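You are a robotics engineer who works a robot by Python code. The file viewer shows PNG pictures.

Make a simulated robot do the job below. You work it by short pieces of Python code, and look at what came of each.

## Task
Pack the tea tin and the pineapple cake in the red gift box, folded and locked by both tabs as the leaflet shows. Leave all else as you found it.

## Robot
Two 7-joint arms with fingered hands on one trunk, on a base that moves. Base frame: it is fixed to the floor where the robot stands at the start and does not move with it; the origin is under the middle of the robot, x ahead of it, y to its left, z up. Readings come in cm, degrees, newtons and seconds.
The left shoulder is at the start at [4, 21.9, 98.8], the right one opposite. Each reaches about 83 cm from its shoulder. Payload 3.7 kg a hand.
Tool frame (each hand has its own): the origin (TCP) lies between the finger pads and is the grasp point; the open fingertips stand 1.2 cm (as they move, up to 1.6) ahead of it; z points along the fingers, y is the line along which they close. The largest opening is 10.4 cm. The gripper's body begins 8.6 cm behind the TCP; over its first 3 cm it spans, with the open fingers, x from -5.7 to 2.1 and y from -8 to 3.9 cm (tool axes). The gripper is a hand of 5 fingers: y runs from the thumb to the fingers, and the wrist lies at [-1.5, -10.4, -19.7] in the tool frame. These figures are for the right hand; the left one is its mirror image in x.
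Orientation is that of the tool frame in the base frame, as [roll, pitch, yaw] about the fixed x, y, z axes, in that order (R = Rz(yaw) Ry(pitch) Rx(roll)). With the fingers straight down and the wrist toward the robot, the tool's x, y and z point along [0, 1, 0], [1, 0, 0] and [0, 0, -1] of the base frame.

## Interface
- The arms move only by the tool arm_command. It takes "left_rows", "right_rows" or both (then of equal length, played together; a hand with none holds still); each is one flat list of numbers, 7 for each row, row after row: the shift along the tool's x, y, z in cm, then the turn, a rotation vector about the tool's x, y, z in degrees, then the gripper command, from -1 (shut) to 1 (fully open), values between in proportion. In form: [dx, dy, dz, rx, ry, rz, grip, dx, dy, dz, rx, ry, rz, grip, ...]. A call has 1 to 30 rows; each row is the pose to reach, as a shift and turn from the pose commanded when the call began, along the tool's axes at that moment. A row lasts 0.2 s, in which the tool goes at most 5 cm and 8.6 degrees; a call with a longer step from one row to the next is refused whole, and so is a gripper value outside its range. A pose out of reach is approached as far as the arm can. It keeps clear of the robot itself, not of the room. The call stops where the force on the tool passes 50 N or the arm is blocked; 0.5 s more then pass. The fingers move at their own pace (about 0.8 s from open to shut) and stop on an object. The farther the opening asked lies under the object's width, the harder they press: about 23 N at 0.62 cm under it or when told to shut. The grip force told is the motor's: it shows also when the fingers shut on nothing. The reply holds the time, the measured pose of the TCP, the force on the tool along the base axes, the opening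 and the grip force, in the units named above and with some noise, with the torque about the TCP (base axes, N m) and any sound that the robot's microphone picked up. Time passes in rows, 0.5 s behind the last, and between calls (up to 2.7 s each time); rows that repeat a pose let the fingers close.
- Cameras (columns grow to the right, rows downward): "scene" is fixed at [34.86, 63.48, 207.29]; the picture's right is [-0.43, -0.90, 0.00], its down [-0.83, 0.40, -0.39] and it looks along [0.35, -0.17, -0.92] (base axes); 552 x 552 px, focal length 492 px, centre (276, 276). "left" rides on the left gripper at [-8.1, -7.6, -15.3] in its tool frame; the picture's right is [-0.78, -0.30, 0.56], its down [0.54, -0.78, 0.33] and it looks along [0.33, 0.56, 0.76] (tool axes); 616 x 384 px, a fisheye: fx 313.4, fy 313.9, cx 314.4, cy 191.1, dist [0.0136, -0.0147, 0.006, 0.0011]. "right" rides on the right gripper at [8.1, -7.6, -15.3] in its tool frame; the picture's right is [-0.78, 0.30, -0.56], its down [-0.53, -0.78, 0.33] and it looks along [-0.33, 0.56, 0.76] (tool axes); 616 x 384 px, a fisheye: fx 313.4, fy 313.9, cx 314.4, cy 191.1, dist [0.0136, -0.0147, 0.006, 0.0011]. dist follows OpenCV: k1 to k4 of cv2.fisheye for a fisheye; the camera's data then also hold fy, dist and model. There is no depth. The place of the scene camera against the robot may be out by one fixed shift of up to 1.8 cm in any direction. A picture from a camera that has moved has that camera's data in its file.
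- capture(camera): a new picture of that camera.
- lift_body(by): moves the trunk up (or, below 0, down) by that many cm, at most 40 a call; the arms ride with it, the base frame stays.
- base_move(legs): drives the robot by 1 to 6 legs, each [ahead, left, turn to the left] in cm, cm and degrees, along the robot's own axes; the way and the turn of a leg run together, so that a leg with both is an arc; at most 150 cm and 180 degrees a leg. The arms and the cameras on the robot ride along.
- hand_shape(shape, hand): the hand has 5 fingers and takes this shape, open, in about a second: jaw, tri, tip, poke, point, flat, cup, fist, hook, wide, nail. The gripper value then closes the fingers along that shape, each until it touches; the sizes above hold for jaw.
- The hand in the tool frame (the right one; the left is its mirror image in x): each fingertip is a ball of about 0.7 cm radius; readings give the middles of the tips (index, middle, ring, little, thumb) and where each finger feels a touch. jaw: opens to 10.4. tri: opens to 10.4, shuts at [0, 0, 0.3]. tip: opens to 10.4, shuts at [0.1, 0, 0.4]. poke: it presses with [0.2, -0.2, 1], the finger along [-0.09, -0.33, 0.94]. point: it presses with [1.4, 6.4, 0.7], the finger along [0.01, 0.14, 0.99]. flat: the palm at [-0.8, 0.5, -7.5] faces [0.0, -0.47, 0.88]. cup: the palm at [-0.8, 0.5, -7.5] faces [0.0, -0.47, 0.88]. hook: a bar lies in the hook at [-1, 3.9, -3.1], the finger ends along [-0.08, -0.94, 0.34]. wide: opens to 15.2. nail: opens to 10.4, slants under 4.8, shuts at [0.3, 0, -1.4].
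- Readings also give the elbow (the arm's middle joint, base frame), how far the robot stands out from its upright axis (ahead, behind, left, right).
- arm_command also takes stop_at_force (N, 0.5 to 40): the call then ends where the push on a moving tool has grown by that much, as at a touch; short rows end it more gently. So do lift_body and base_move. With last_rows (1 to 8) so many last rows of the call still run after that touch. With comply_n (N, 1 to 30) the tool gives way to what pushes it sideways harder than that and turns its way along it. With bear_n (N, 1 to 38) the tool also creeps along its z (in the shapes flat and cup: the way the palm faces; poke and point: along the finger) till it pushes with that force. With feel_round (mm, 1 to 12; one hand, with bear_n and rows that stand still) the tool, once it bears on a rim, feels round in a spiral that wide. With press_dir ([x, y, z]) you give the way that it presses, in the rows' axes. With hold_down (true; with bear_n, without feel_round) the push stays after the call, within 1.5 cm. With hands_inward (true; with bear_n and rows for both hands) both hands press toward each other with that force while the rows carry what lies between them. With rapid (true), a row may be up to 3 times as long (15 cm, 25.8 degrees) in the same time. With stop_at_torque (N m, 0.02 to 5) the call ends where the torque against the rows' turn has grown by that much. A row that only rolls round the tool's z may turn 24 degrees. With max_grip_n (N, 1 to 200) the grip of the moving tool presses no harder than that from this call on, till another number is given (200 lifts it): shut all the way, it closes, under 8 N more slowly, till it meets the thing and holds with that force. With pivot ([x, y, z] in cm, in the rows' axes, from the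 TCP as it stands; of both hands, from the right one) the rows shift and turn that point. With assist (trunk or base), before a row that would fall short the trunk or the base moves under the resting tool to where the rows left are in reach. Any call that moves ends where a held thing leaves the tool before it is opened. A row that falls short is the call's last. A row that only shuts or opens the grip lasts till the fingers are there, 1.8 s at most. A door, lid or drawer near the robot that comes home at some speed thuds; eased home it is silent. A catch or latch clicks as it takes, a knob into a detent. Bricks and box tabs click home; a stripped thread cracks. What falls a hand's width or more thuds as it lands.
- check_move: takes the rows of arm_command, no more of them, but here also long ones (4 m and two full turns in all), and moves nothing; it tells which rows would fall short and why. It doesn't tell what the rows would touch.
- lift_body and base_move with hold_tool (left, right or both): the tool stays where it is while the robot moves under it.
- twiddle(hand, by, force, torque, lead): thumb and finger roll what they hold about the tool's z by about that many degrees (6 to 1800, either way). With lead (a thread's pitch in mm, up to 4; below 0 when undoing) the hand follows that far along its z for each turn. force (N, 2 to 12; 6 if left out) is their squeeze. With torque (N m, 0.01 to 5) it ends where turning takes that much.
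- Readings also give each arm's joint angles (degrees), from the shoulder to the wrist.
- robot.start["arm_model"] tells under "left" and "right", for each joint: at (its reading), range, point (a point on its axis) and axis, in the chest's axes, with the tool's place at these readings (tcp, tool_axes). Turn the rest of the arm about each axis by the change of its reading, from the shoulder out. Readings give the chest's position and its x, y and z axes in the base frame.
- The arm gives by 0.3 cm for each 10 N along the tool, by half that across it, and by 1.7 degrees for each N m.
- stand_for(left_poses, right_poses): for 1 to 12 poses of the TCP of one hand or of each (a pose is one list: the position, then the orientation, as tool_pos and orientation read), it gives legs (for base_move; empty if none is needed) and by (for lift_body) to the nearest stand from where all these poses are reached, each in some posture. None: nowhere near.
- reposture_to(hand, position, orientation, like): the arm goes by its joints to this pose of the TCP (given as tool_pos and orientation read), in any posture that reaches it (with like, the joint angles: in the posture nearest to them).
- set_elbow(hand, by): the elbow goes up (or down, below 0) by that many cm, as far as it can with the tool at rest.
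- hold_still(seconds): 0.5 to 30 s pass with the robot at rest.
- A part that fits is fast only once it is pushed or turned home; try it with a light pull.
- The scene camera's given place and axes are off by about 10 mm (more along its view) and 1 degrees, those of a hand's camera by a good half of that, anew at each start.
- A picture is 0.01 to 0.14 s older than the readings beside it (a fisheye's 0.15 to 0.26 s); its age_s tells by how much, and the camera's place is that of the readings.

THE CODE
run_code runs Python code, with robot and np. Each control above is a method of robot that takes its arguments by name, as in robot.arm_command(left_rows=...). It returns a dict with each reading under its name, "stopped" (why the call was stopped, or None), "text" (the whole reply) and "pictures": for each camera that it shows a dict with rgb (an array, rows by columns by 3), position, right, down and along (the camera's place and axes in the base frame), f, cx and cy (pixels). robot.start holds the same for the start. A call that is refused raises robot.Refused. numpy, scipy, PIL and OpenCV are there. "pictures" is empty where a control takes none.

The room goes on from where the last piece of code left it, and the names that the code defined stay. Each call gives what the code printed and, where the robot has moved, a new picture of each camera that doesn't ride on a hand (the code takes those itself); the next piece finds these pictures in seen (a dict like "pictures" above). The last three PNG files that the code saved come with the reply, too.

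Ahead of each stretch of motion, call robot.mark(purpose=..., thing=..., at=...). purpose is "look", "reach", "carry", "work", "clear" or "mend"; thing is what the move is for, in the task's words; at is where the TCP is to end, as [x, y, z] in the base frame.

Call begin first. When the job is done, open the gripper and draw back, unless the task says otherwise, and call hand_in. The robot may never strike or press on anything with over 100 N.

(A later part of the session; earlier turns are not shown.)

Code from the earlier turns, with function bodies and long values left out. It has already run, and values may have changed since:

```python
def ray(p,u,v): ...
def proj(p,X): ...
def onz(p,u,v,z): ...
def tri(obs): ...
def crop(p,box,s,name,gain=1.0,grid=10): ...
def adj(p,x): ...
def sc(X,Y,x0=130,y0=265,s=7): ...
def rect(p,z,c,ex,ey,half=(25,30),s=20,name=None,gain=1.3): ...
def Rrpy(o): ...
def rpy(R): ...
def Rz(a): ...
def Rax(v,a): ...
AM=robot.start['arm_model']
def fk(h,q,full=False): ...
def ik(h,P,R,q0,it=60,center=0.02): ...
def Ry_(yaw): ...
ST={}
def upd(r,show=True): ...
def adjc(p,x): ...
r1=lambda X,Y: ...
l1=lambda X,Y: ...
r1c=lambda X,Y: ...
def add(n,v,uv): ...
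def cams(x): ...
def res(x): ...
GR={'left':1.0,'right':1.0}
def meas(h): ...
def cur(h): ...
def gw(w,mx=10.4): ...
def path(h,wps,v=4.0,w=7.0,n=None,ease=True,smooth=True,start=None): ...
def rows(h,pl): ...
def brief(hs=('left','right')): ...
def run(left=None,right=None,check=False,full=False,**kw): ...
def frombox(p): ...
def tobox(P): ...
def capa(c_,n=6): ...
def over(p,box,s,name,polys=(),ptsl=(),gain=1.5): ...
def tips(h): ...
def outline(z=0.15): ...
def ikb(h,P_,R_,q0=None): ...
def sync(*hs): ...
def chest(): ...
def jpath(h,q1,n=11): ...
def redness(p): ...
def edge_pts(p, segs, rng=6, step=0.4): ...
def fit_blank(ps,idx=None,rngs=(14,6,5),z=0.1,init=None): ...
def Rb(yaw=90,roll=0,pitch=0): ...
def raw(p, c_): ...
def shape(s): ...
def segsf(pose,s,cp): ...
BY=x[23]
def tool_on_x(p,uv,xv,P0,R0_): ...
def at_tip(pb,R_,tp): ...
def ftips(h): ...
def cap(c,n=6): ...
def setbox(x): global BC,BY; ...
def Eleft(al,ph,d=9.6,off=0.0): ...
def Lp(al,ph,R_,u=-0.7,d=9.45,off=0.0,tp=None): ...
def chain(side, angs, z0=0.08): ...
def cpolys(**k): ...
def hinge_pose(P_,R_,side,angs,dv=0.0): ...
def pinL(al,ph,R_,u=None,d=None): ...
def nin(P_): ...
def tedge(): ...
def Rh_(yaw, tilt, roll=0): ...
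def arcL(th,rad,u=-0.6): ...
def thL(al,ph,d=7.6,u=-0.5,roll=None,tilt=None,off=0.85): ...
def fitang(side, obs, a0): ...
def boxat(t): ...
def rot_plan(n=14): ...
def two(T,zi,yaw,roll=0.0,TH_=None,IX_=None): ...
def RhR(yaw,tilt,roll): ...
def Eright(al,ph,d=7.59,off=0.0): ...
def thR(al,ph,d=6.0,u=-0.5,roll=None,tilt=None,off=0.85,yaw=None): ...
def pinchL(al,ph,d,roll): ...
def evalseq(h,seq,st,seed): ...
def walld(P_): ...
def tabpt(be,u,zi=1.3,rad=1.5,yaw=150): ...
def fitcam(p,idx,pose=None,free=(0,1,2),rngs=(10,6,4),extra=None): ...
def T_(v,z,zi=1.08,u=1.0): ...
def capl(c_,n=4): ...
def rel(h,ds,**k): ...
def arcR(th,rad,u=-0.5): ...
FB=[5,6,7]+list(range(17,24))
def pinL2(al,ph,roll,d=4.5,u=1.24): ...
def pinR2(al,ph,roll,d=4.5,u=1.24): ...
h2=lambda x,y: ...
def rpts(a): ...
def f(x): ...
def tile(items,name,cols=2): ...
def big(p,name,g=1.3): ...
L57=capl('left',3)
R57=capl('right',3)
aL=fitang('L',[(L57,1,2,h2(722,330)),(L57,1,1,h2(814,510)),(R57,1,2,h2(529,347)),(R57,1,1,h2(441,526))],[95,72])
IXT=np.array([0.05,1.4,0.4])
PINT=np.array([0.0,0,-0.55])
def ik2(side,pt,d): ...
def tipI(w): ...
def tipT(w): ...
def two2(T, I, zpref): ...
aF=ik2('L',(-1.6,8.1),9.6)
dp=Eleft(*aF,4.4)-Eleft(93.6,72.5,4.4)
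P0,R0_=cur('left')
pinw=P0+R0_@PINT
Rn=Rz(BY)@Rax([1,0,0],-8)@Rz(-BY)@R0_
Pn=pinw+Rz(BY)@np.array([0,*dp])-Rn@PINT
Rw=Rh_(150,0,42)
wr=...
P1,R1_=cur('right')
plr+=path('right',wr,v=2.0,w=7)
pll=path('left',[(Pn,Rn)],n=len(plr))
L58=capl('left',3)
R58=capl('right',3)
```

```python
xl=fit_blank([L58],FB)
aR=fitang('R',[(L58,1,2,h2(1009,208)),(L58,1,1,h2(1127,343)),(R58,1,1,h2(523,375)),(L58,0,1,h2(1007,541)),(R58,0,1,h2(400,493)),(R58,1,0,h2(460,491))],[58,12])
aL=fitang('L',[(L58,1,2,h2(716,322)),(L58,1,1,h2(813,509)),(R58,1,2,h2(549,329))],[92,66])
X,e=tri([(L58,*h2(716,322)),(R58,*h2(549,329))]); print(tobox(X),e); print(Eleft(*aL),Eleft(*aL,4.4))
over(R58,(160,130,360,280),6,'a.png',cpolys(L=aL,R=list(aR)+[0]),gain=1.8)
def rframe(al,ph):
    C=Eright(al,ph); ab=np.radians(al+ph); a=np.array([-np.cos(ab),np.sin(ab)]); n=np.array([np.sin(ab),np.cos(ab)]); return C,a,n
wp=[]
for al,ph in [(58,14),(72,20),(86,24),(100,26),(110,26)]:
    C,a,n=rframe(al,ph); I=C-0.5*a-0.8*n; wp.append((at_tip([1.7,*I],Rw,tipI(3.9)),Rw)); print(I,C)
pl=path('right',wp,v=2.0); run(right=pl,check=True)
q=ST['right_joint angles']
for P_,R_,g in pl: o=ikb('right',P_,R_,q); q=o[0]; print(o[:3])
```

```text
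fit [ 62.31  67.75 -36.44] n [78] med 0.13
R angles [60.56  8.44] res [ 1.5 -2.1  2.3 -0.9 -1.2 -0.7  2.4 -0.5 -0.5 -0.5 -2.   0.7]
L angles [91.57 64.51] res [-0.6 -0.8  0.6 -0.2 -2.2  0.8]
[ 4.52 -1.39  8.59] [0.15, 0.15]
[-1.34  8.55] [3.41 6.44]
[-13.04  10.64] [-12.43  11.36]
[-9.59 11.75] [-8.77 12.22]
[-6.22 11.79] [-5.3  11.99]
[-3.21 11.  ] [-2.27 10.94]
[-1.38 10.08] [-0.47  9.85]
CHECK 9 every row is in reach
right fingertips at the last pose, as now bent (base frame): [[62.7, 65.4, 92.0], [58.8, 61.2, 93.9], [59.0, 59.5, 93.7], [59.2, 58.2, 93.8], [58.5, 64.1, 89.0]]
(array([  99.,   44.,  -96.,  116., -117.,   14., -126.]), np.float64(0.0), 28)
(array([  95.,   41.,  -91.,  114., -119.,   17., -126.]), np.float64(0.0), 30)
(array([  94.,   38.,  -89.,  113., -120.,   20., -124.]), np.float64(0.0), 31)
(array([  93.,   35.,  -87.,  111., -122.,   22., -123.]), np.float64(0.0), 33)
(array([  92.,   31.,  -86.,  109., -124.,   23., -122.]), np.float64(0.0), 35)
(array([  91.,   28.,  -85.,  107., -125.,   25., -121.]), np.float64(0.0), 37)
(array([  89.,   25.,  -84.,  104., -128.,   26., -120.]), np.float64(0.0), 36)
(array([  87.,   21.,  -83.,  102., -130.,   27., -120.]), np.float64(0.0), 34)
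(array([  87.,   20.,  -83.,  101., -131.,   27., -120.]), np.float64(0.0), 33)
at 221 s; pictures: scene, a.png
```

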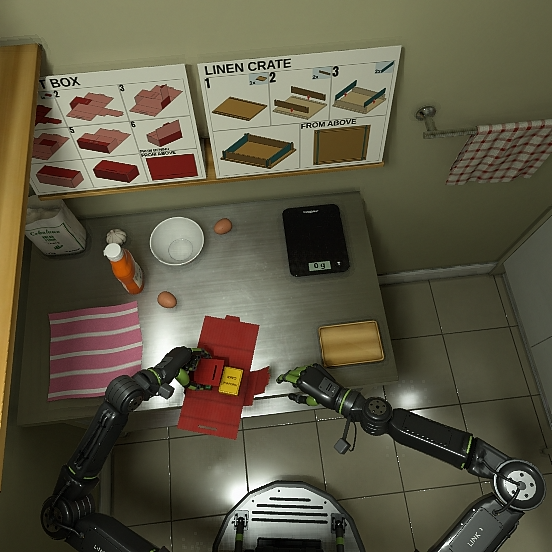

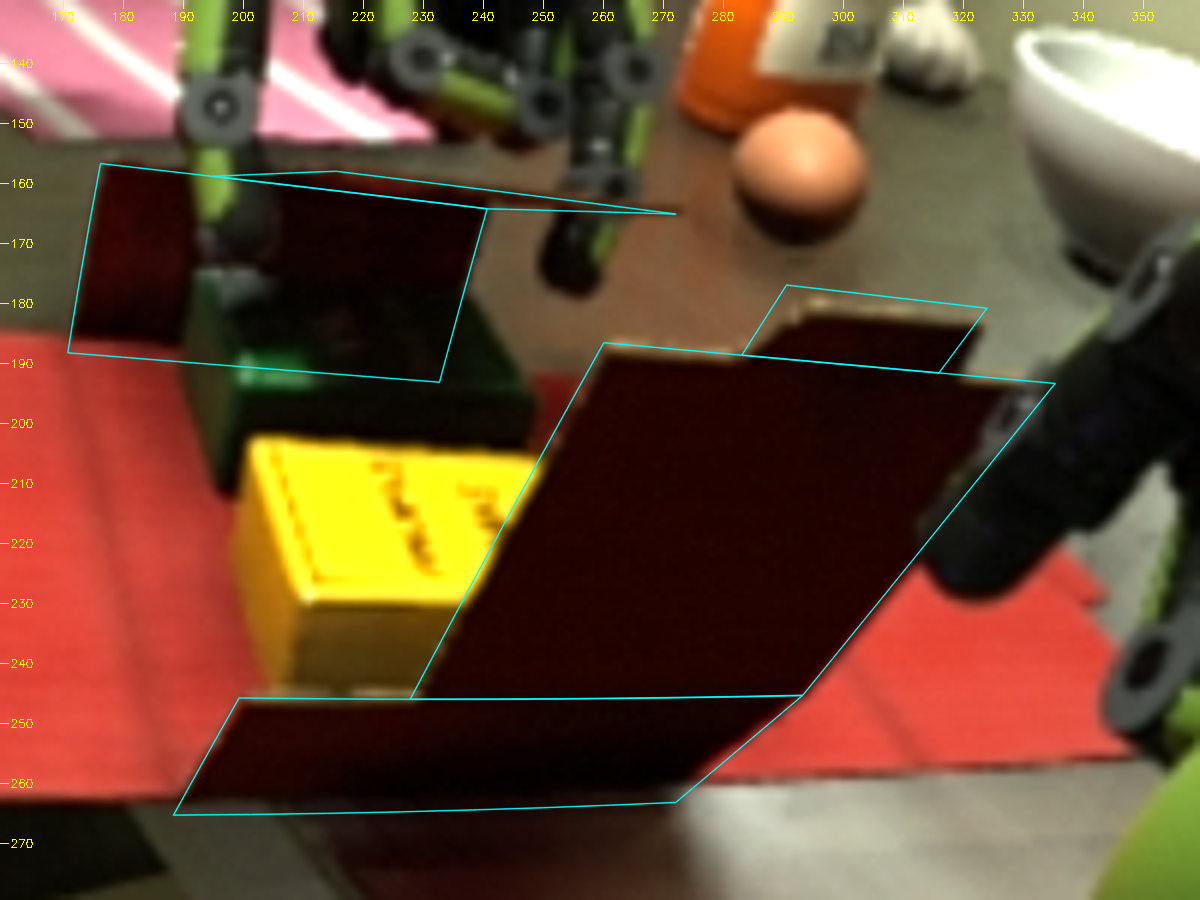

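```python
wp[-1]=(at_tip([1.7,-1.33,10.05],Rw,tipI(3.9)),Rw)
robot.mark(purpose='work',thing='right wall and flap of the red gift box',at=[float(x) for x in wp[-1][0]])
pl=path('right',wp,v=1.7); r=run(right=pl,max_grip_n=8); ftips('right'); ftips('left')
L59=capl('left',3); R59=capl('right',3); big(L59,'a.png',1.5); big(R59,'b.png',1.6)
```

```text
t 223.8 stopped None {}
right pos [60.66 64.67 90.85] box [ 0.55 -3.31  8.95] rpy [142.2, -19.7, 120.1] F [-0.5, -1.1, 1.1] w 3.88 gf 0.1 q [  99.   20.  -98.  101. -144.   18.  -95.] el [ 25.  29. 102.]
    right_touch [[0.35, 2.93, 1.2], None, None, None, None]
right index [ 1.85 -1.37 10.11] thumb [-0.82 -4.83  7.14] tool [0.0, 2.57, 0.44] [0.0, -2.72, 0.33]
  touch [array([ 1.73, -0.5 ,  9.87]), None, None, None, None]
left index [4.76 2.67 5.52] thumb [-2.13  2.81  5.44] tool [0.0, 3.3, 0.39] [0.01, -3.59, 0.38]
  touch [array([4.63, 3.31, 6.5 ]), None, None, None, array([-1.83,  3.49,  6.37])]
at 224 s; pictures: scene, a.png, b.png
```

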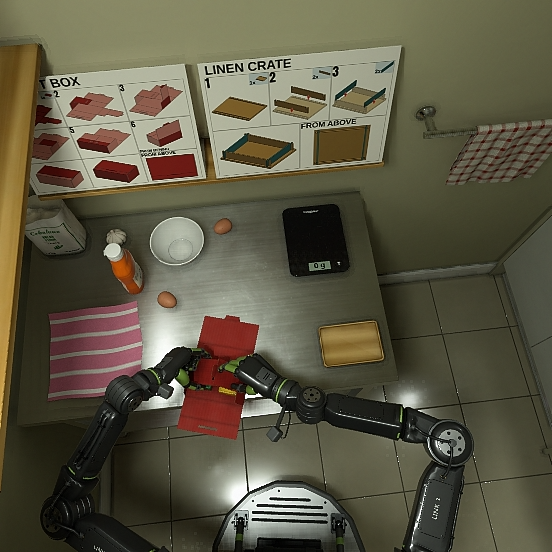

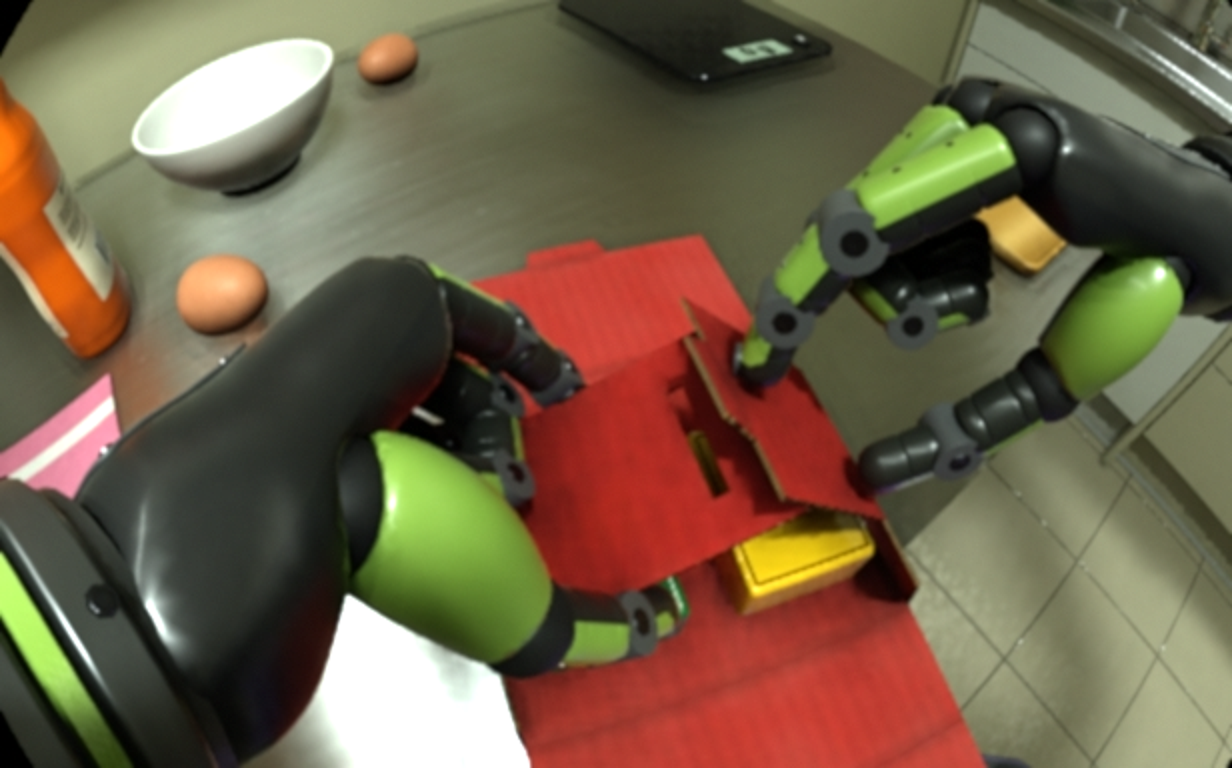

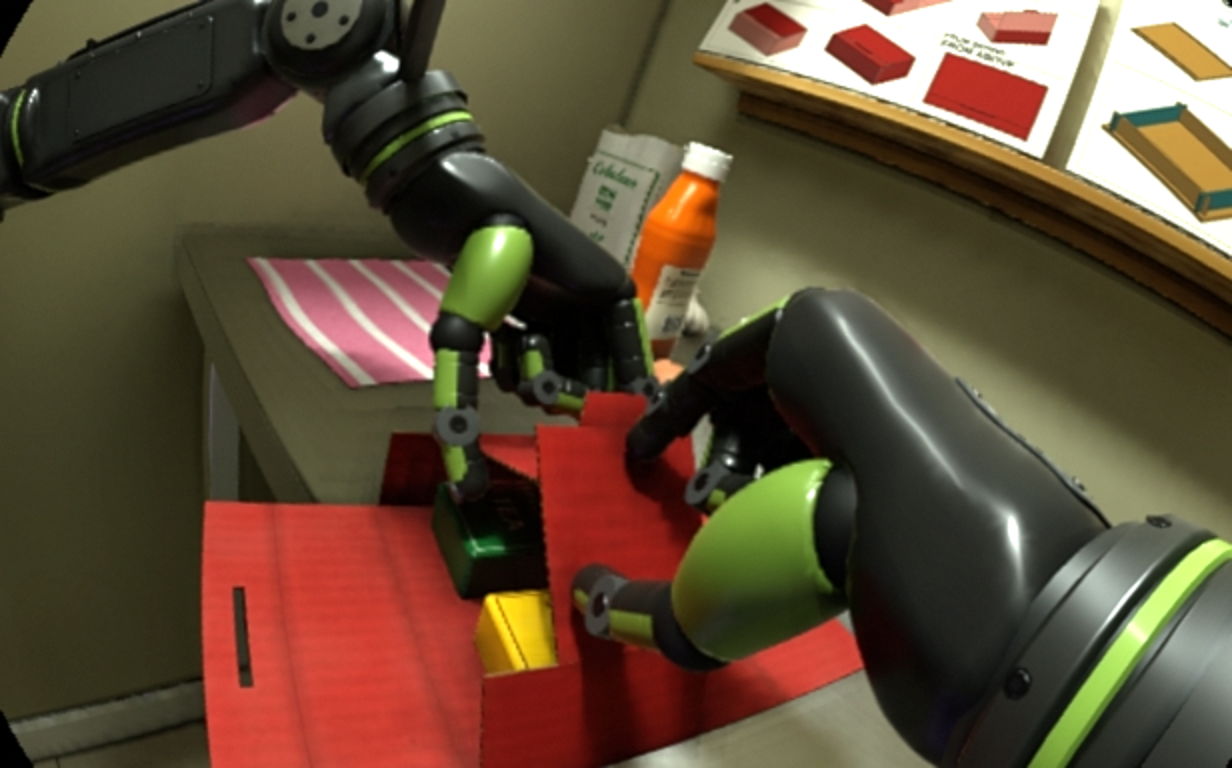

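```python
crop(L59,(320,130,480,310),6,'a.png',1.8); crop(R59,(230,180,370,350),6,'b.png',1.8)
pp=[('flap far',(683,298),(690,428)),('flap near',(782,497),(537,426)),('tip far',(683,338),(642,392)),('tip near',(724,416),(587,393)),('hinge near',(882,517),(559,664)),('wall near',(918,588),(482,675))]
for nm,a,b in pp:
    X,e=tri([(L59,*h2(*a)),(R59,*h2(*b))]); print(nm,tobox(X),e)
aR=fitang('R',[(L59,1,2,h2(683,298)),(L59,1,1,h2(782,497)),(R59,1,1,h2(537,426)),(L59,1,0,h2(882,517)),(R59,1,0,h2(559,664)),(R59,0,1,h2(482,675)),(L59,0,1,h2(918,588))],[110,26])
print(rframe(*aR))
```

```text
flap far [ 4.38 -0.14 10.08] [0.0, 0.0]
flap near [-1.89 -0.12  9.92] [0.04, 0.04]
tip far [ 2.33  0.77 10.98] [0.01, 0.01]
tip near [ 0.04  0.66 10.83] [0.03, 0.03]
hinge near [-1.82 -5.46  4.58] [0.07, 0.07]
wall near [-4.43 -5.44  4.6 ] [0.01, 0.01]
R angles [115.76  18.07] res [ 0.6  1.5  2.5  2.4 -0.2  1.7  0.3  4.1 -1.6  2.5 -0.5  2.9 -0.8  1.3]
(array([-0.23,  9.87]), array([0.69, 0.72]), array([ 0.72, -0.69]))
at 224 s; pictures: a.png, b.png
```

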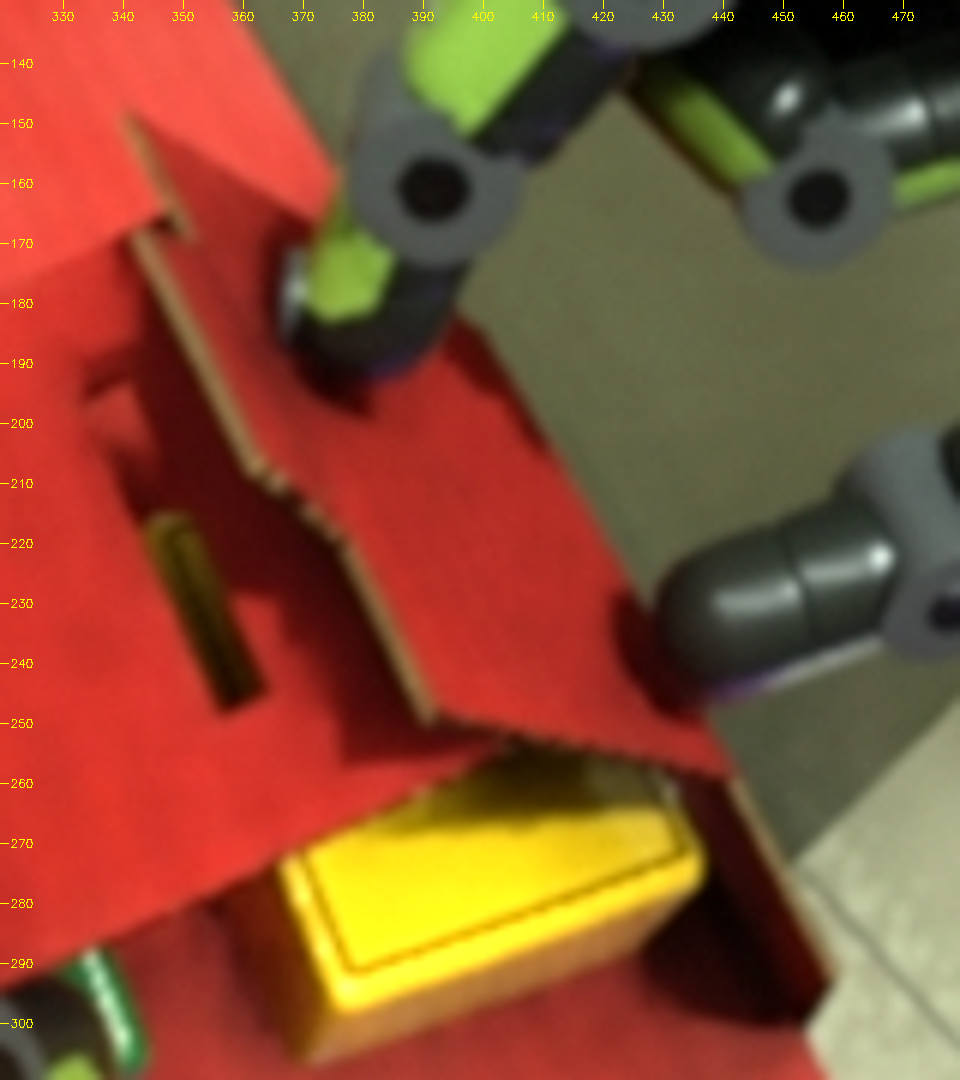

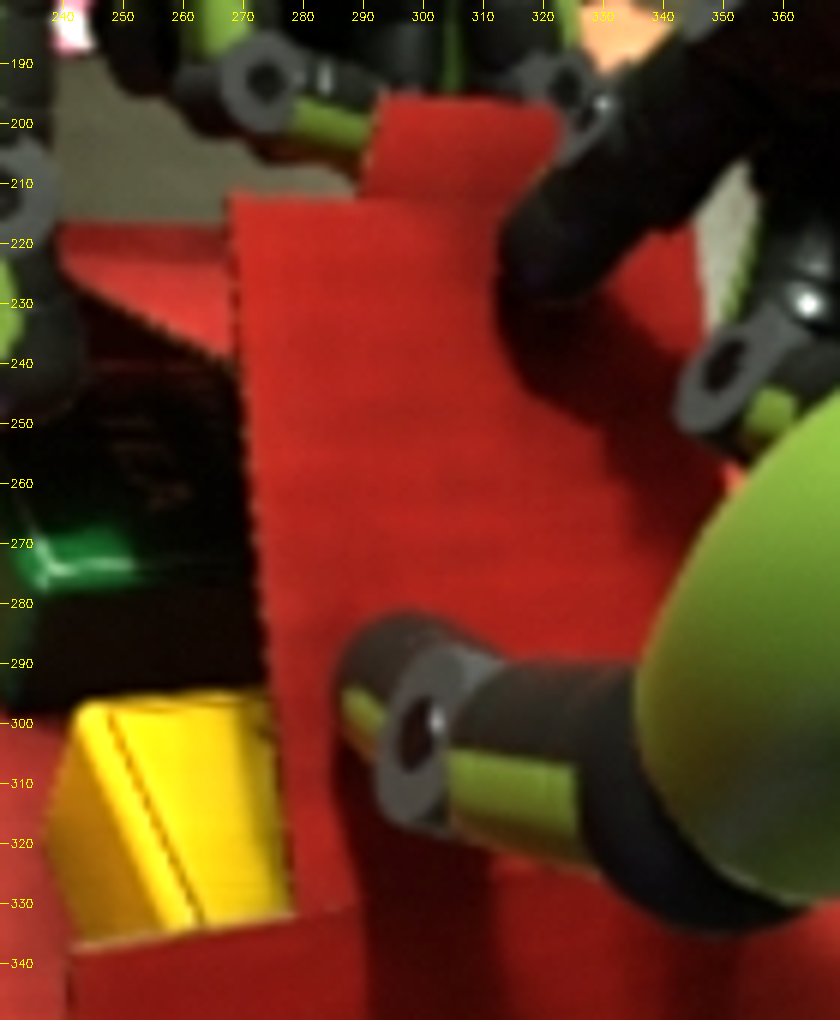

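```python
Cc=np.array([-0.07,9.95]); av=np.array([0.70,0.713]); nv=np.array([0.713,-0.70])
def sweep(be,ta,tn=-0.9,r=0.78,rho=0.95,ui=1.6):
    b=np.radians(be); an=r*np.array([np.cos(b),np.sin(b)])+rho*np.array([np.sin(b),-np.cos(b)])
    I=Cc+an[0]*av+an[1]*nv; T=Cc+ta*av+tn*nv; d=I-T; D=np.linalg.norm(d); ro=np.arctan2(d[1],d[0])
    return two2([ui-D*np.tan(np.radians(30)),*T],[ui,*I],[0,np.sin(ro),-np.cos(ro)])
SW1=[sweep(0,-4.1,-1.0,0.55,1.0),sweep(30,-3.7,-0.93,0.75,0.98),sweep(60,-3.5,-0.9),sweep(80,-3.3,-0.88,rho=0.9),sweep(100,-3.1,-0.86,rho=0.85)]
SW2=[sweep(120,-2.85,-0.84,rho=0.8),sweep(140,-2.6,-0.82,rho=0.78),sweep(160,-2.45,-0.8,rho=0.78)]
for P_,R_,g in SW1+SW2: print(tobox(P_),rpy(R_).round(),round((g+1)*5.2,2),ikb('right',P_,R_)[:3])
robot.mark(purpose='work',thing='tab of the right flap of the red gift box',at=[float(x) for x in SW1[-1][0]])
pl=path('right',SW1,v=0.45,w=3.0); print(len(pl))
r=run(right=pl); ftips('right'); ftips('left')
L60=capl('left',2); R60=capl('right',2); crop(L60,(280,110,480,310),5,'a.png',1.8); crop(R60,(200,160,400,360),5,'b.png',1.8)
```

```text
[ 0.28 -2.28  9.62] [137. -21. 122.] 3.98 (array([  78.,   18.,  -75.,  101., -137.,   28., -121.]), np.float64(0.0), 27)
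[ 0.22 -1.7   9.79] [142. -19. 120.] 4.23 (array([  89.,   17.,  -83.,   99., -132.,   28., -118.]), np.float64(0.0), 32)
[ 0.22 -1.32  9.67] [150. -16. 118.] 4.2 (array([ 102.,   14.,  -94.,   96., -120.,   27., -117.]), np.float64(0.0), 37)
[ 0.3  -1.13  9.54] [155. -13. 116.] 3.9 (array([ 108.,   11.,  -99.,   93., -109.,   27., -124.]), np.float64(0.0), 34)
[ 0.41 -1.02  9.4 ] [160. -10. 115.] 3.46 (array([ 108.,    9.,  -97.,   89., -100.,   34., -133.]), np.float64(0.0), 32)
[ 0.55 -0.98  9.3 ] [166.  -7. 114.] 2.88 (array([ 107.,    6.,  -93.,   84.,  -96.,   43., -141.]), np.float64(0.0), 29)
[ 0.71 -0.98  9.24] [171.  -4. 114.] 2.26 (array([ 107.,    2.,  -91.,   79.,  -93.,   51., -146.]), np.float64(0.0), 25)
[ 0.84 -1.06  9.19] [175.  -2. 114.] 1.71 (array([ 108.,   -0.,  -90.,   76.,  -92.,   56., -149.]), np.float64(0.0), 23)
13
t 226.9 stopped None {}
right pos [62.1  66.43 91.5 ] box [ 0.67 -1.04  9.6 ] rpy [160.8, -10.2, 114.9] F [0.1, -0.8, 2.5] w 3.03 gf 2.4 q [ 122.    5. -114.   88.  -86.   20. -132.] el [ 27.  38. 114.]
    right_touch [[-0.23, 1.38, 0.32], None, None, None, [0.31, -2.22, 1.23]]
right index [1.57 0.63 9.94] thumb [-0.27 -2.5   8.82] tool [0.08, 1.9, 0.31] [-0.02, -1.9, 0.18]
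  touch [array([1.57, 0.07, 9.71]), None, None, None, array([-0.7 , -2.21,  7.79])]
left index [4.7  2.7  5.49] thumb [-2.06  2.87  5.47] tool [0.01, 3.26, 0.45] [0.02, -3.5, 0.39]
  touch [array([4.64, 3.36, 6.64]), None, None, None, array([-1.89,  3.62,  6.5 ])]
at 227 s; pictures: scene, a.png, b.png
```

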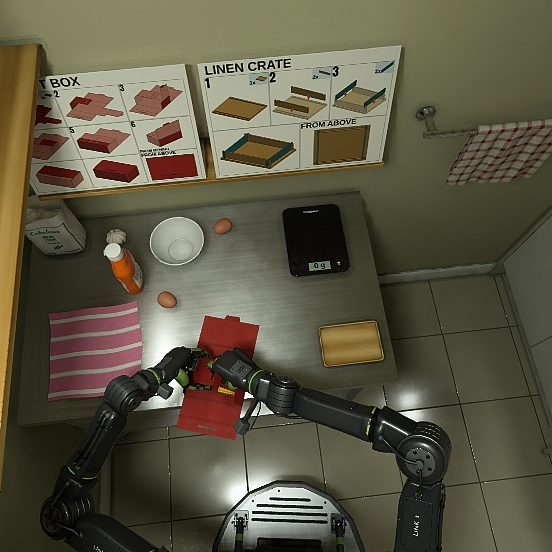

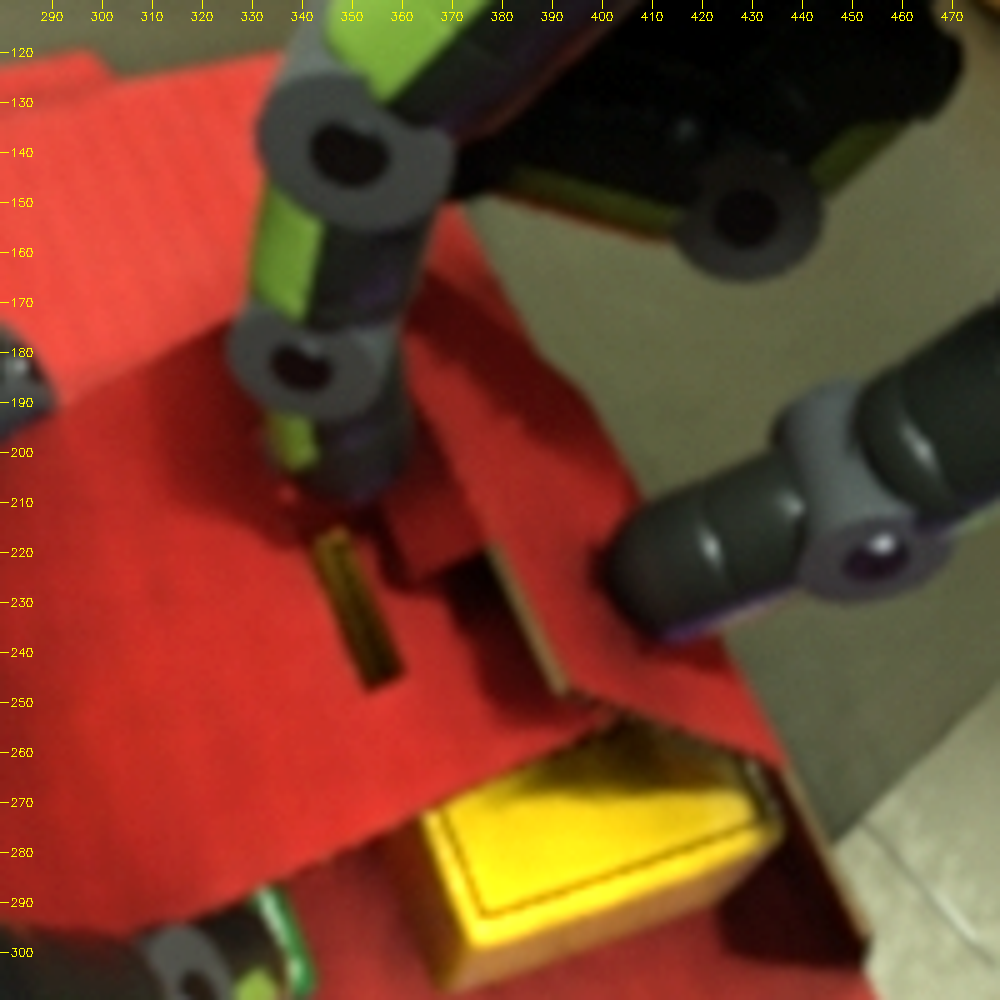

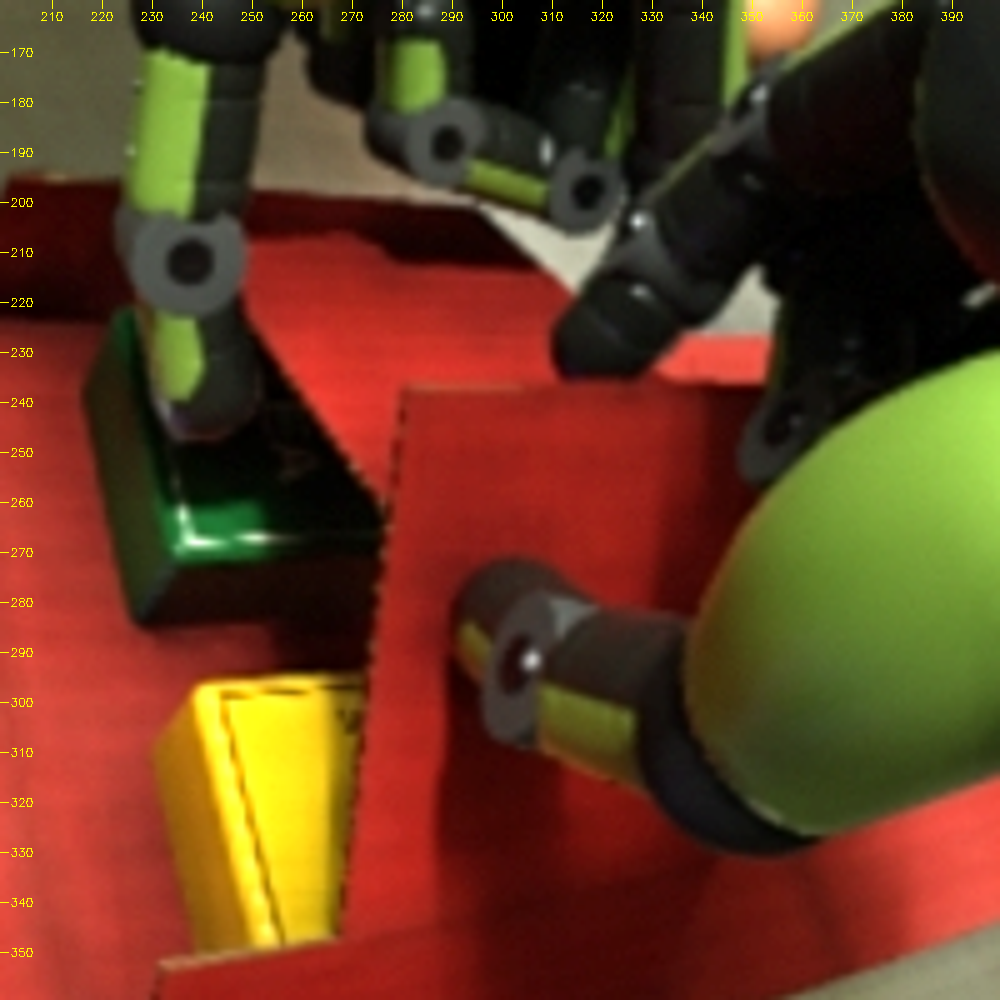

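```python
r=robot.capture(camera='right'); print([k for k in r.keys()]); 
if 'right_fingertips' in r: upd(r,False); brief(); ftips('right'); ftips('left')
print(GR, [round((g+1)*5.2,2) for _,_,g in pl])
X,e=tri([(L60,392.5,248.5),(R60,280,237)]); print(tobox(X),e)
X,e=tri([(L60,436,262),(R60,267.5,347.5)]); print(tobox(X),e)
aR=fitang('R',[(L60,1,1,(392.5,248.5)),(R60,1,1,(280,237)),(L60,1,0,(436,262)),(R60,1,0,(267.5,347.5)),(R60,0,1,(231.5,352))],[115,20]); print(rframe(*aR))
for be in (90,110,130):
    t=Eright(*aR)+1.21*np.array([-np.cos(np.radians(sum(aR)+be)),np.sin(np.radians(sum(aR)+be))]); print(be,proj(L60,frombox([-0.02,*t])))
```

```text
['stopped', 'text', 'taken', 'pictures']
{'left': -0.03846153846153855, 'right': -0.3344074457734103} [3.92, 3.94, 3.97, 4.04, 4.17, 4.22, 4.21, 4.21, 4.1, 3.95, 3.76, 3.55, 3.46]
[-2.07 -0.08 10.1 ] [0.06, 0.06]
[-2.   -5.04  4.44] [0.01, 0.01]
R angles [121.74   8.78] res [-1.3 -1.5 -0.8  2.5 -1.7  1.3 -1.4  1.3 -0.7  2.7]
(array([-0.12,  9.93]), array([0.65, 0.76]), array([ 0.76, -0.65]))
90 [[353.9 225.4]]
110 [[359.1  226.36]]
130 [[365.8  225.64]]
at 227 s; pictures: none, as the robot has not moved
```

```python
tp=tips('right'); print(proj(R60,tp[[0,4]]),proj(L60,tp[[0,4]]))
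P0,R0_=cur('right'); Pm,Rm=meas('right'); print(tobox(P0),tobox(Pm))
I0=tp[0]; out=[]
for dI,ro in [((0,0.0,-0.5),-5),((0,-0.25,-1.0),-11)]:
    Q=Rz(BY)@Rax([1,0,0],ro)@Rz(-BY); Pn=I0+Rz(BY)@np.array(dI)+Q@(P0-I0); out.append((Pn,Q@R0_,gw(2.5)))
    print('thumb',tobox(I0+Rz(BY)@np.array(dI)+Q@(tp[4]-I0)))
robot.mark(purpose='work',thing='tab of the right flap of the red gift box',at=[float(x) for x in out[-1][0]])
GR['right']=gw(2.5); pl=path('right',out,v=0.35,w=2.5); print(len(pl))
r=run(right=pl); ftips('right'); ftips('left')
L61=capl('left',2); R61=capl('right',2); crop(L61,(280,110,480,310),5,'a.png',2.2); crop(R61,(200,160,400,360),5,'b.png',1.8)
```

```text
[[323.39 229.06]
 [307.82 281.94]] [[347.   189.68]
 [411.68 215.32]]
[ 0.41 -1.02  9.4 ] [ 0.67 -1.04  9.6 ]
thumb [-0.27 -2.59  8.59]
thumb [-0.27 -2.91  8.43]
6
t 228.8 stopped None {}
right pos [61.73 66.05 90.77] box [ 0.6  -1.56  8.87] rpy [170.4, -4.5, 113.7] F [-1.2, 0.1, 1.3] w 2.29 gf 0.9 q [ 121.    1. -110.   82.  -76.   34. -146.] el [ 29.  39. 113.]
    right_touch [[-0.44, 1.58, 0.65], None, None, None, [0.22, -1.31, 0.81]]
right index [ 1.34 -0.04  8.81] thumb [-0.28 -2.91  8.4 ] tool [0.11, 1.66, 0.35] [0.05, -1.66, 0.2]
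  touch [array([ 1.78, -0.32,  8.46]), None, None, None, array([-0.24, -2.42,  7.87])]
left index [4.69 2.64 5.45] thumb [-2.06  2.8   5.43] tool [0.01, 3.26, 0.45] [0.02, -3.5, 0.39]
  touch [array([4.72, 3.38, 6.61]), None, None, None, array([-1.78,  3.45,  6.55])]
at 229 s; pictures: scene, a.png, b.png
```

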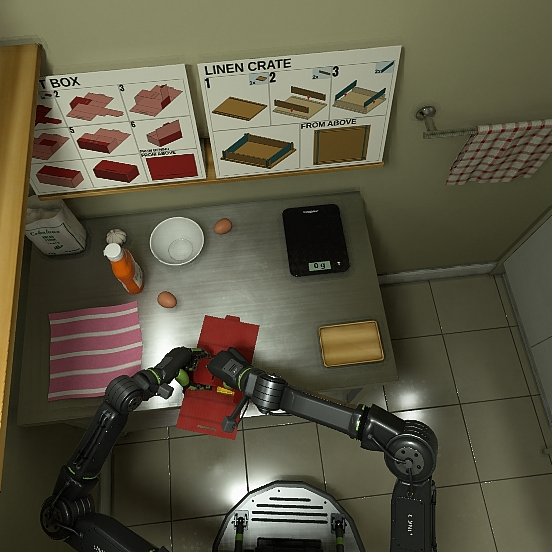

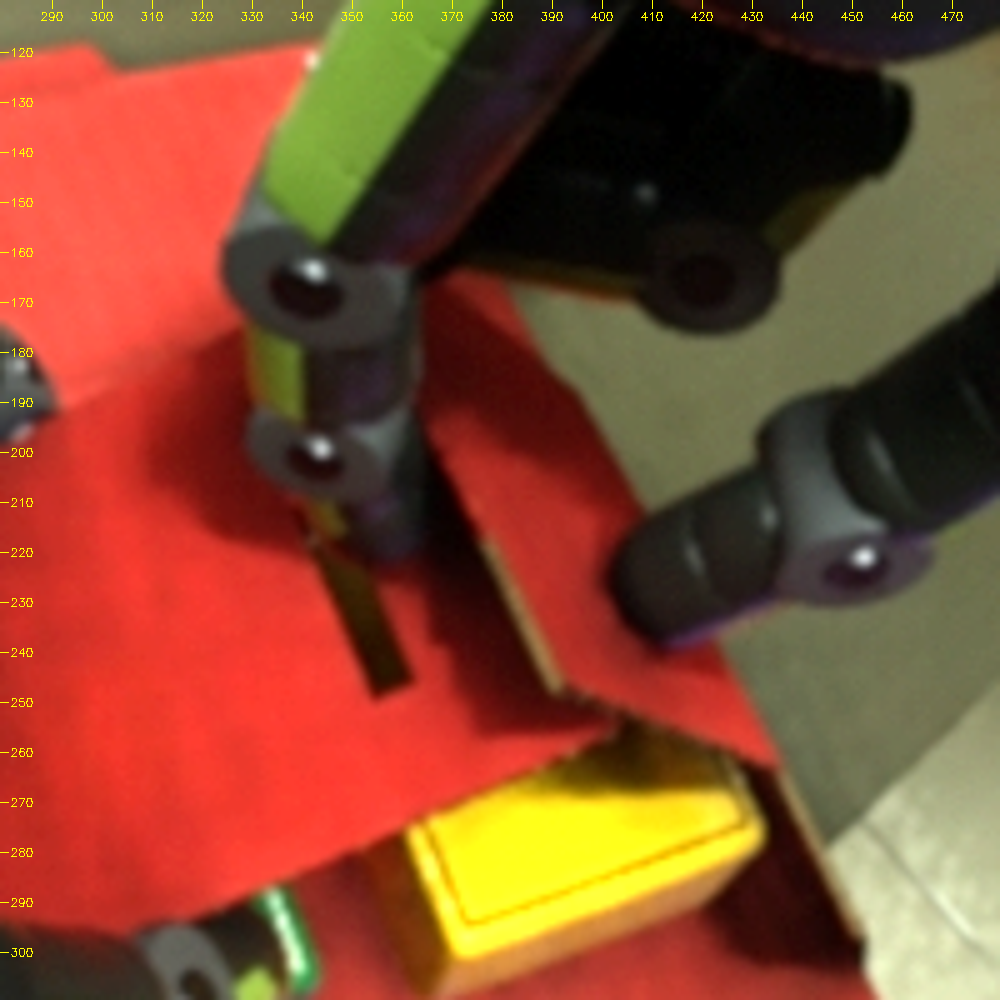

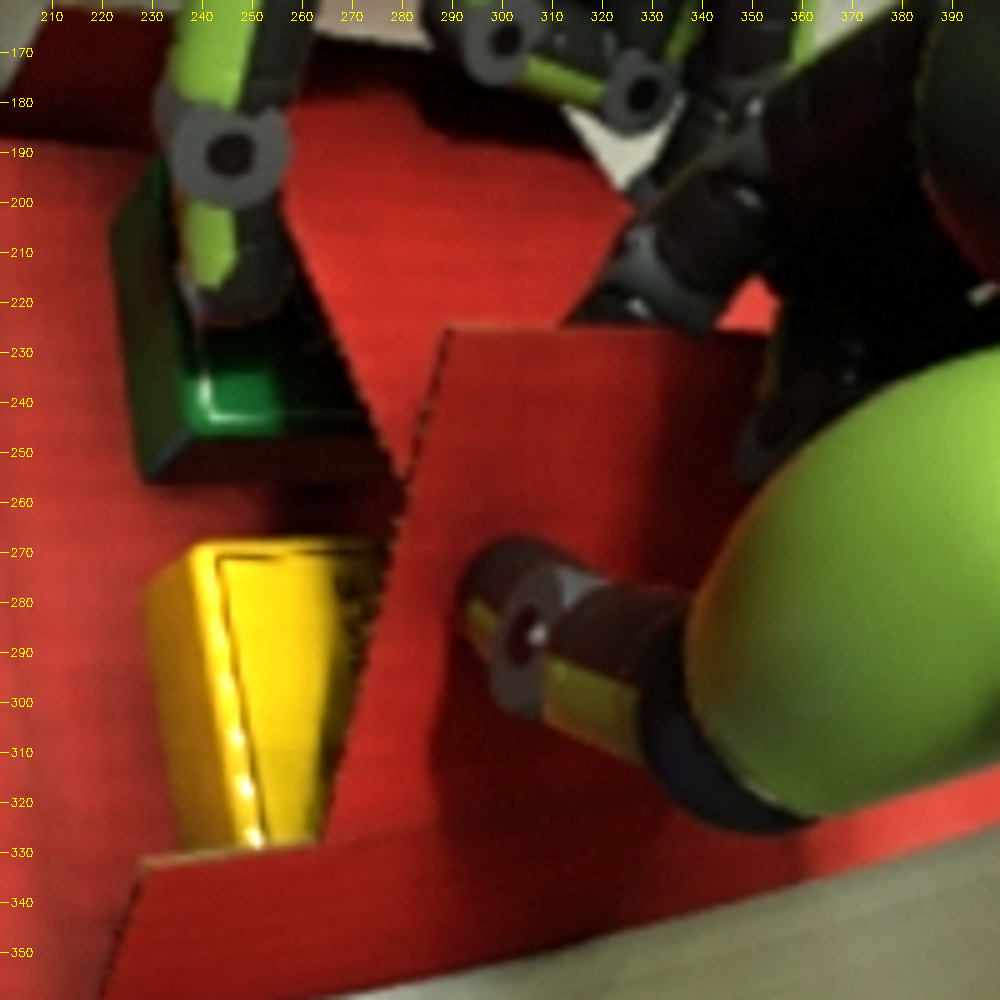

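```python
X,e=tri([(L61,391.5,248),(R61,289,225.5)]); print(tobox(X),e)
def steer(al,ph,I_,T_,ui=1.5,dC=(0,0)):
    C,a,n=rframe(al,ph); C=C+np.array(dC); I=C+I_[0]*a+I_[1]*n; T=C+T_[0]*a+T_[1]*n; d=I-T; D=np.linalg.norm(d); ro=np.arctan2(d[1],d[0])
    return two2([ui-D*np.tan(np.radians(30)),*T],[ui,*I],[0,np.sin(ro),-np.cos(ro)])
KR=[(117,18,(-0.2,1.15),(-2.8,-1.0)),(110,30,(0.55,0.9),(-2.6,-0.97)),(102,45,(0.85,0.45),(-2.6,-0.95)),(95,58,(0.85,0.2),(-2.7,-0.95)),(90,69,(0.85,0.15),(-2.7,-0.95))]
KL=[(91,70,36.5),(91,73,36),(90,77,35.5),(90,80,35),(90,83,35)]
wr=[steer(*k) for k in KR]
P0,R0_=cur('left'); PINT=np.array([0,0,-0.8]); pinw=P0+R0_@PINT; e0=Eleft(91.6,64.5,4.45); wl=[]
for al,ph,ro in KL:
    Rn=Rz(BY)@Rax([1,0,0],37-ro)@Rz(-BY)@R0_; wl.append((pinw+Rz(BY)@np.array([0,*(Eleft(al,ph,4.45)-e0)])-Rn@PINT,Rn,gw(4.7)))
def multi(h,wps,k=3):
    out=[]; st=cur(h); g0=GR[h]
    for w_ in wps:
        out+=path(h,[w_],n=k,ease=False,start=st); st=(w_[0],w_[1]); GR[h]=out[-1][2]
    GR[h]=g0; return out
for P_,R_,g in wr: print(tobox(P_),rpy(R_).round(),round((g+1)*5.2,2),ikb('right',P_,R_)[:3])
plr=multi('right',wr); pll=multi('left',wl)
robot.mark(purpose='work',thing='right flap of the red gift box, tab over the slot',at=[float(x) for x in wr[-1][0]])
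r=run(left=pll,right=plr); ftips('right'); ftips('left')
L62=capl('left',3); R62=capl('right',3); crop(L62,(280,130,480,330),5,'a.png',2.2); crop(R62,(200,160,400,360),5,'b.png',1.8)
```

```text
[-2.   -0.11  9.99] [0.07, 0.07]
[ 0.54 -1.08  8.95] [173.  -3. 114.] 2.52 (array([ 107.,    1.,  -90.,   78.,  -93.,   54., -147.]), np.float64(0.0), 24)
[ 0.46 -0.99  9.17] [170.  -5. 114.] 2.85 (array([ 107.,    3.,  -91.,   81.,  -94.,   50., -144.]), np.float64(0.0), 26)
[ 0.44 -1.15  8.97] [169.  -5. 114.] 2.92 (array([ 107.,    4.,  -92.,   83.,  -95.,   48., -143.]), np.float64(0.0), 27)
[ 0.44 -1.44  8.56] [170.  -5. 114.] 2.93 (array([ 107.,    4.,  -91.,   82.,  -95.,   49., -144.]), np.float64(0.0), 27)
[ 0.44 -1.52  7.98] [175.  -2. 114.] 2.91 (array([ 107.,    1.,  -90.,   78.,  -93.,   55., -147.]), np.float64(0.0), 24)
t 232.3 stopped None {}
left pos [65.13 69.1  86.44] box [1.53 2.91 4.54] rpy [179.5, 35.2, 52.2] F [0.1, 0.3, 0.8] w 5.05 gf 2.6 q [ 59.  64. -42. 104.  94. -64.  35.] el [ 49. 108.  91.]
    left_touch [[-0.21, 3.19, -0.93], None, [3.35, 2.04, -2.76], None, [-0.15, -3.26, -1.06]]
right pos [61.73 66.19 90.18] box [ 0.51 -1.45  8.28] rpy [174.9, -1.8, 113.7] F [1.0, 1.7, 3.0] w 2.44 gf 0.6 q [ 120.   -1. -108.   78.  -74.   41. -150.] el [ 29.  41. 113.]
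    right_touch [[-0.15, 2.45, -1.51], None, None, None, [0.34, -2.0, 1.14]]
right index [1.53 0.29 8.09] thumb [-0.43 -2.98  7.89] tool [-0.02, 1.99, 0.37] [0.04, -1.82, 0.23]
  touch [array([ 1.84,  0.45, 10.  ]), None, None, None, array([-0.76, -2.9 ,  6.98])]
left index [4.69 2.5  4.29] thumb [-1.86  2.82  4.28] tool [-0.12, 3.17, 0.42] [0.01, -3.39, 0.28]
  touch [array([4.72, 3.21, 5.44]), None, array([3.65, 7.19, 4.88]), None, array([-1.73,  3.46,  5.47])]
at 232 s; pictures: scene, a.png, b.png
```

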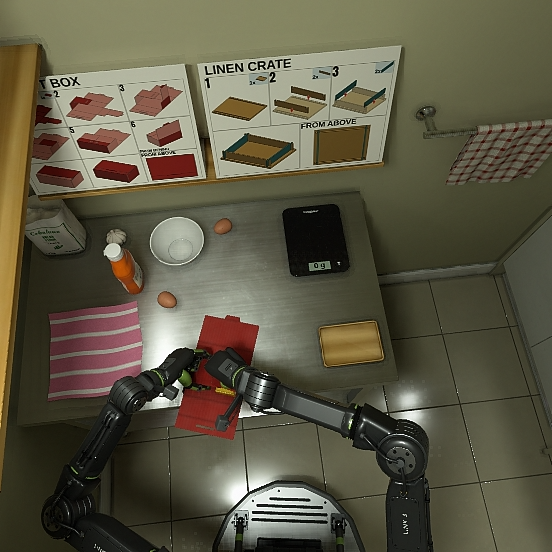

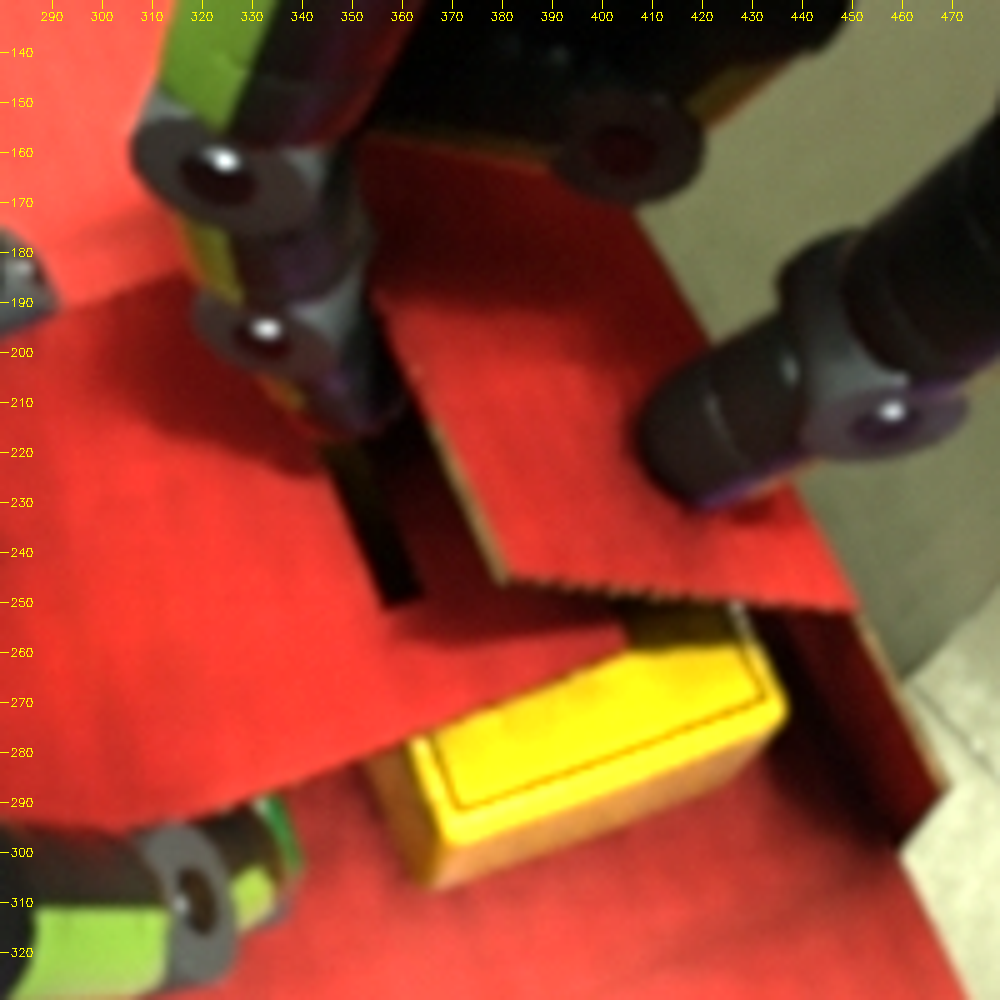

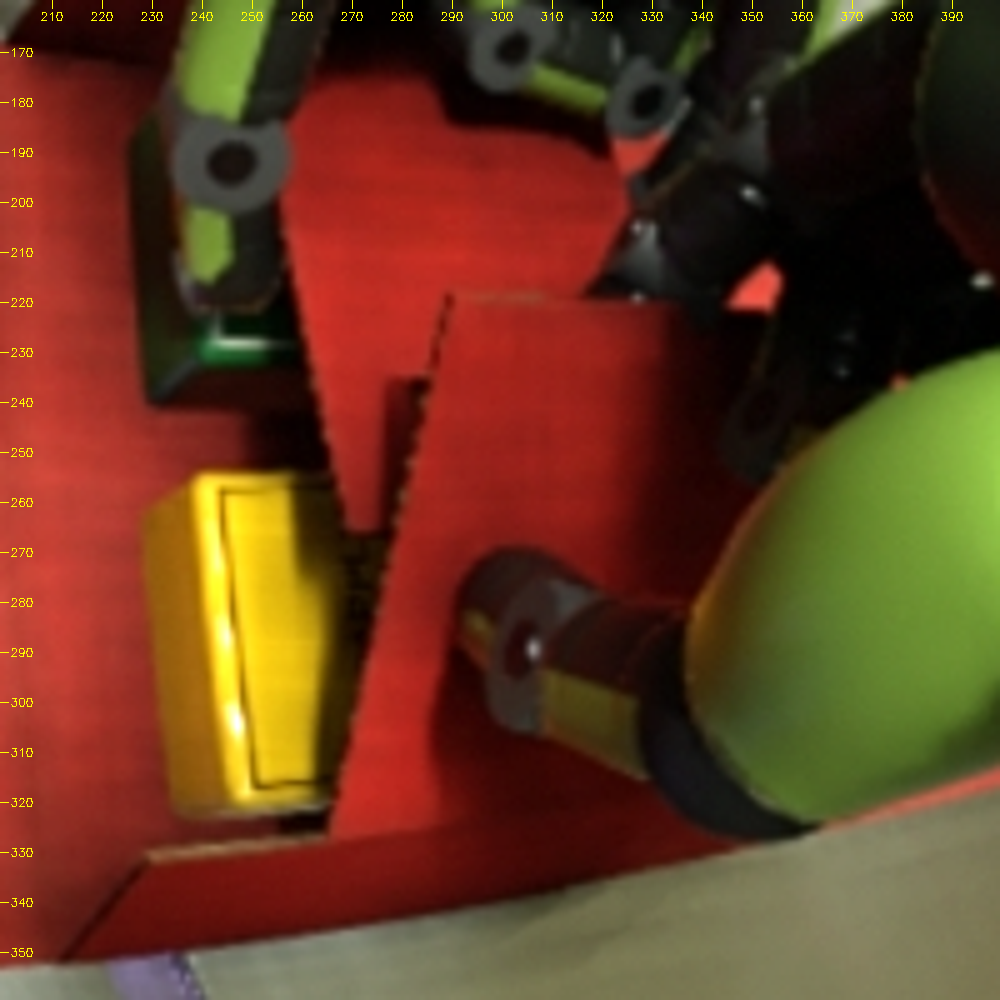

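```python
for nm,a,b in [('flap near',(380,245.5),(289,218.5)),('hinge near',(451,252),(265,327)),('wall near',(469,287),(229,331)),('wall base',(459,300),(212,352)),('L end near',(405,261),(269,266))]:
    X,e=tri([(L62,*a),(R62,*b)]); print(nm,tobox(X),e)
xl=fit_blank([L62],FB)
aR=fitang('R',[(L62,1,1,(380,245.5)),(R62,1,1,(289,218.5)),(L62,1,0,(451,252)),(R62,1,0,(265,327)),(R62,0,1,(229,331))],[115,20]); print(rframe(*aR))
aL=fitang('L',[(L62,1,1,(405,261)),(R62,1,1,(269,266))],[90,80]); print(Eleft(*aL))
big(L62,'a.png',1.6); big(R62,'b.png',1.6)
```

```text
flap near [-1.74  0.34  9.14] [0.18, 0.18]
hinge near [-1.94 -5.55  4.29] [0.19, 0.19]
wall near [-4.44 -5.51  4.24] [0.18, 0.18]
wall base [-4.48 -7.   -0.33] [0.19, 0.19]
L end near [-1.85 -1.73  6.02] [0.21, 0.21]
fit [ 62.52  68.3  -37.81] n [39] med 0.11
R angles [115.41  24.99] res [ 2.7 -0.6 -5.7 -1.1  0.4 -3.2 -2.8 -1.  -2.2 -0.6]
(array([0.34, 9.25]), array([0.77, 0.64]), array([ 0.64, -0.77]))
L angles [87.17 83.9 ] res [ 1.  -2.6 -4.3 -1.5]
[-1.7   6.14]
at 232 s; pictures: a.png, b.png
```

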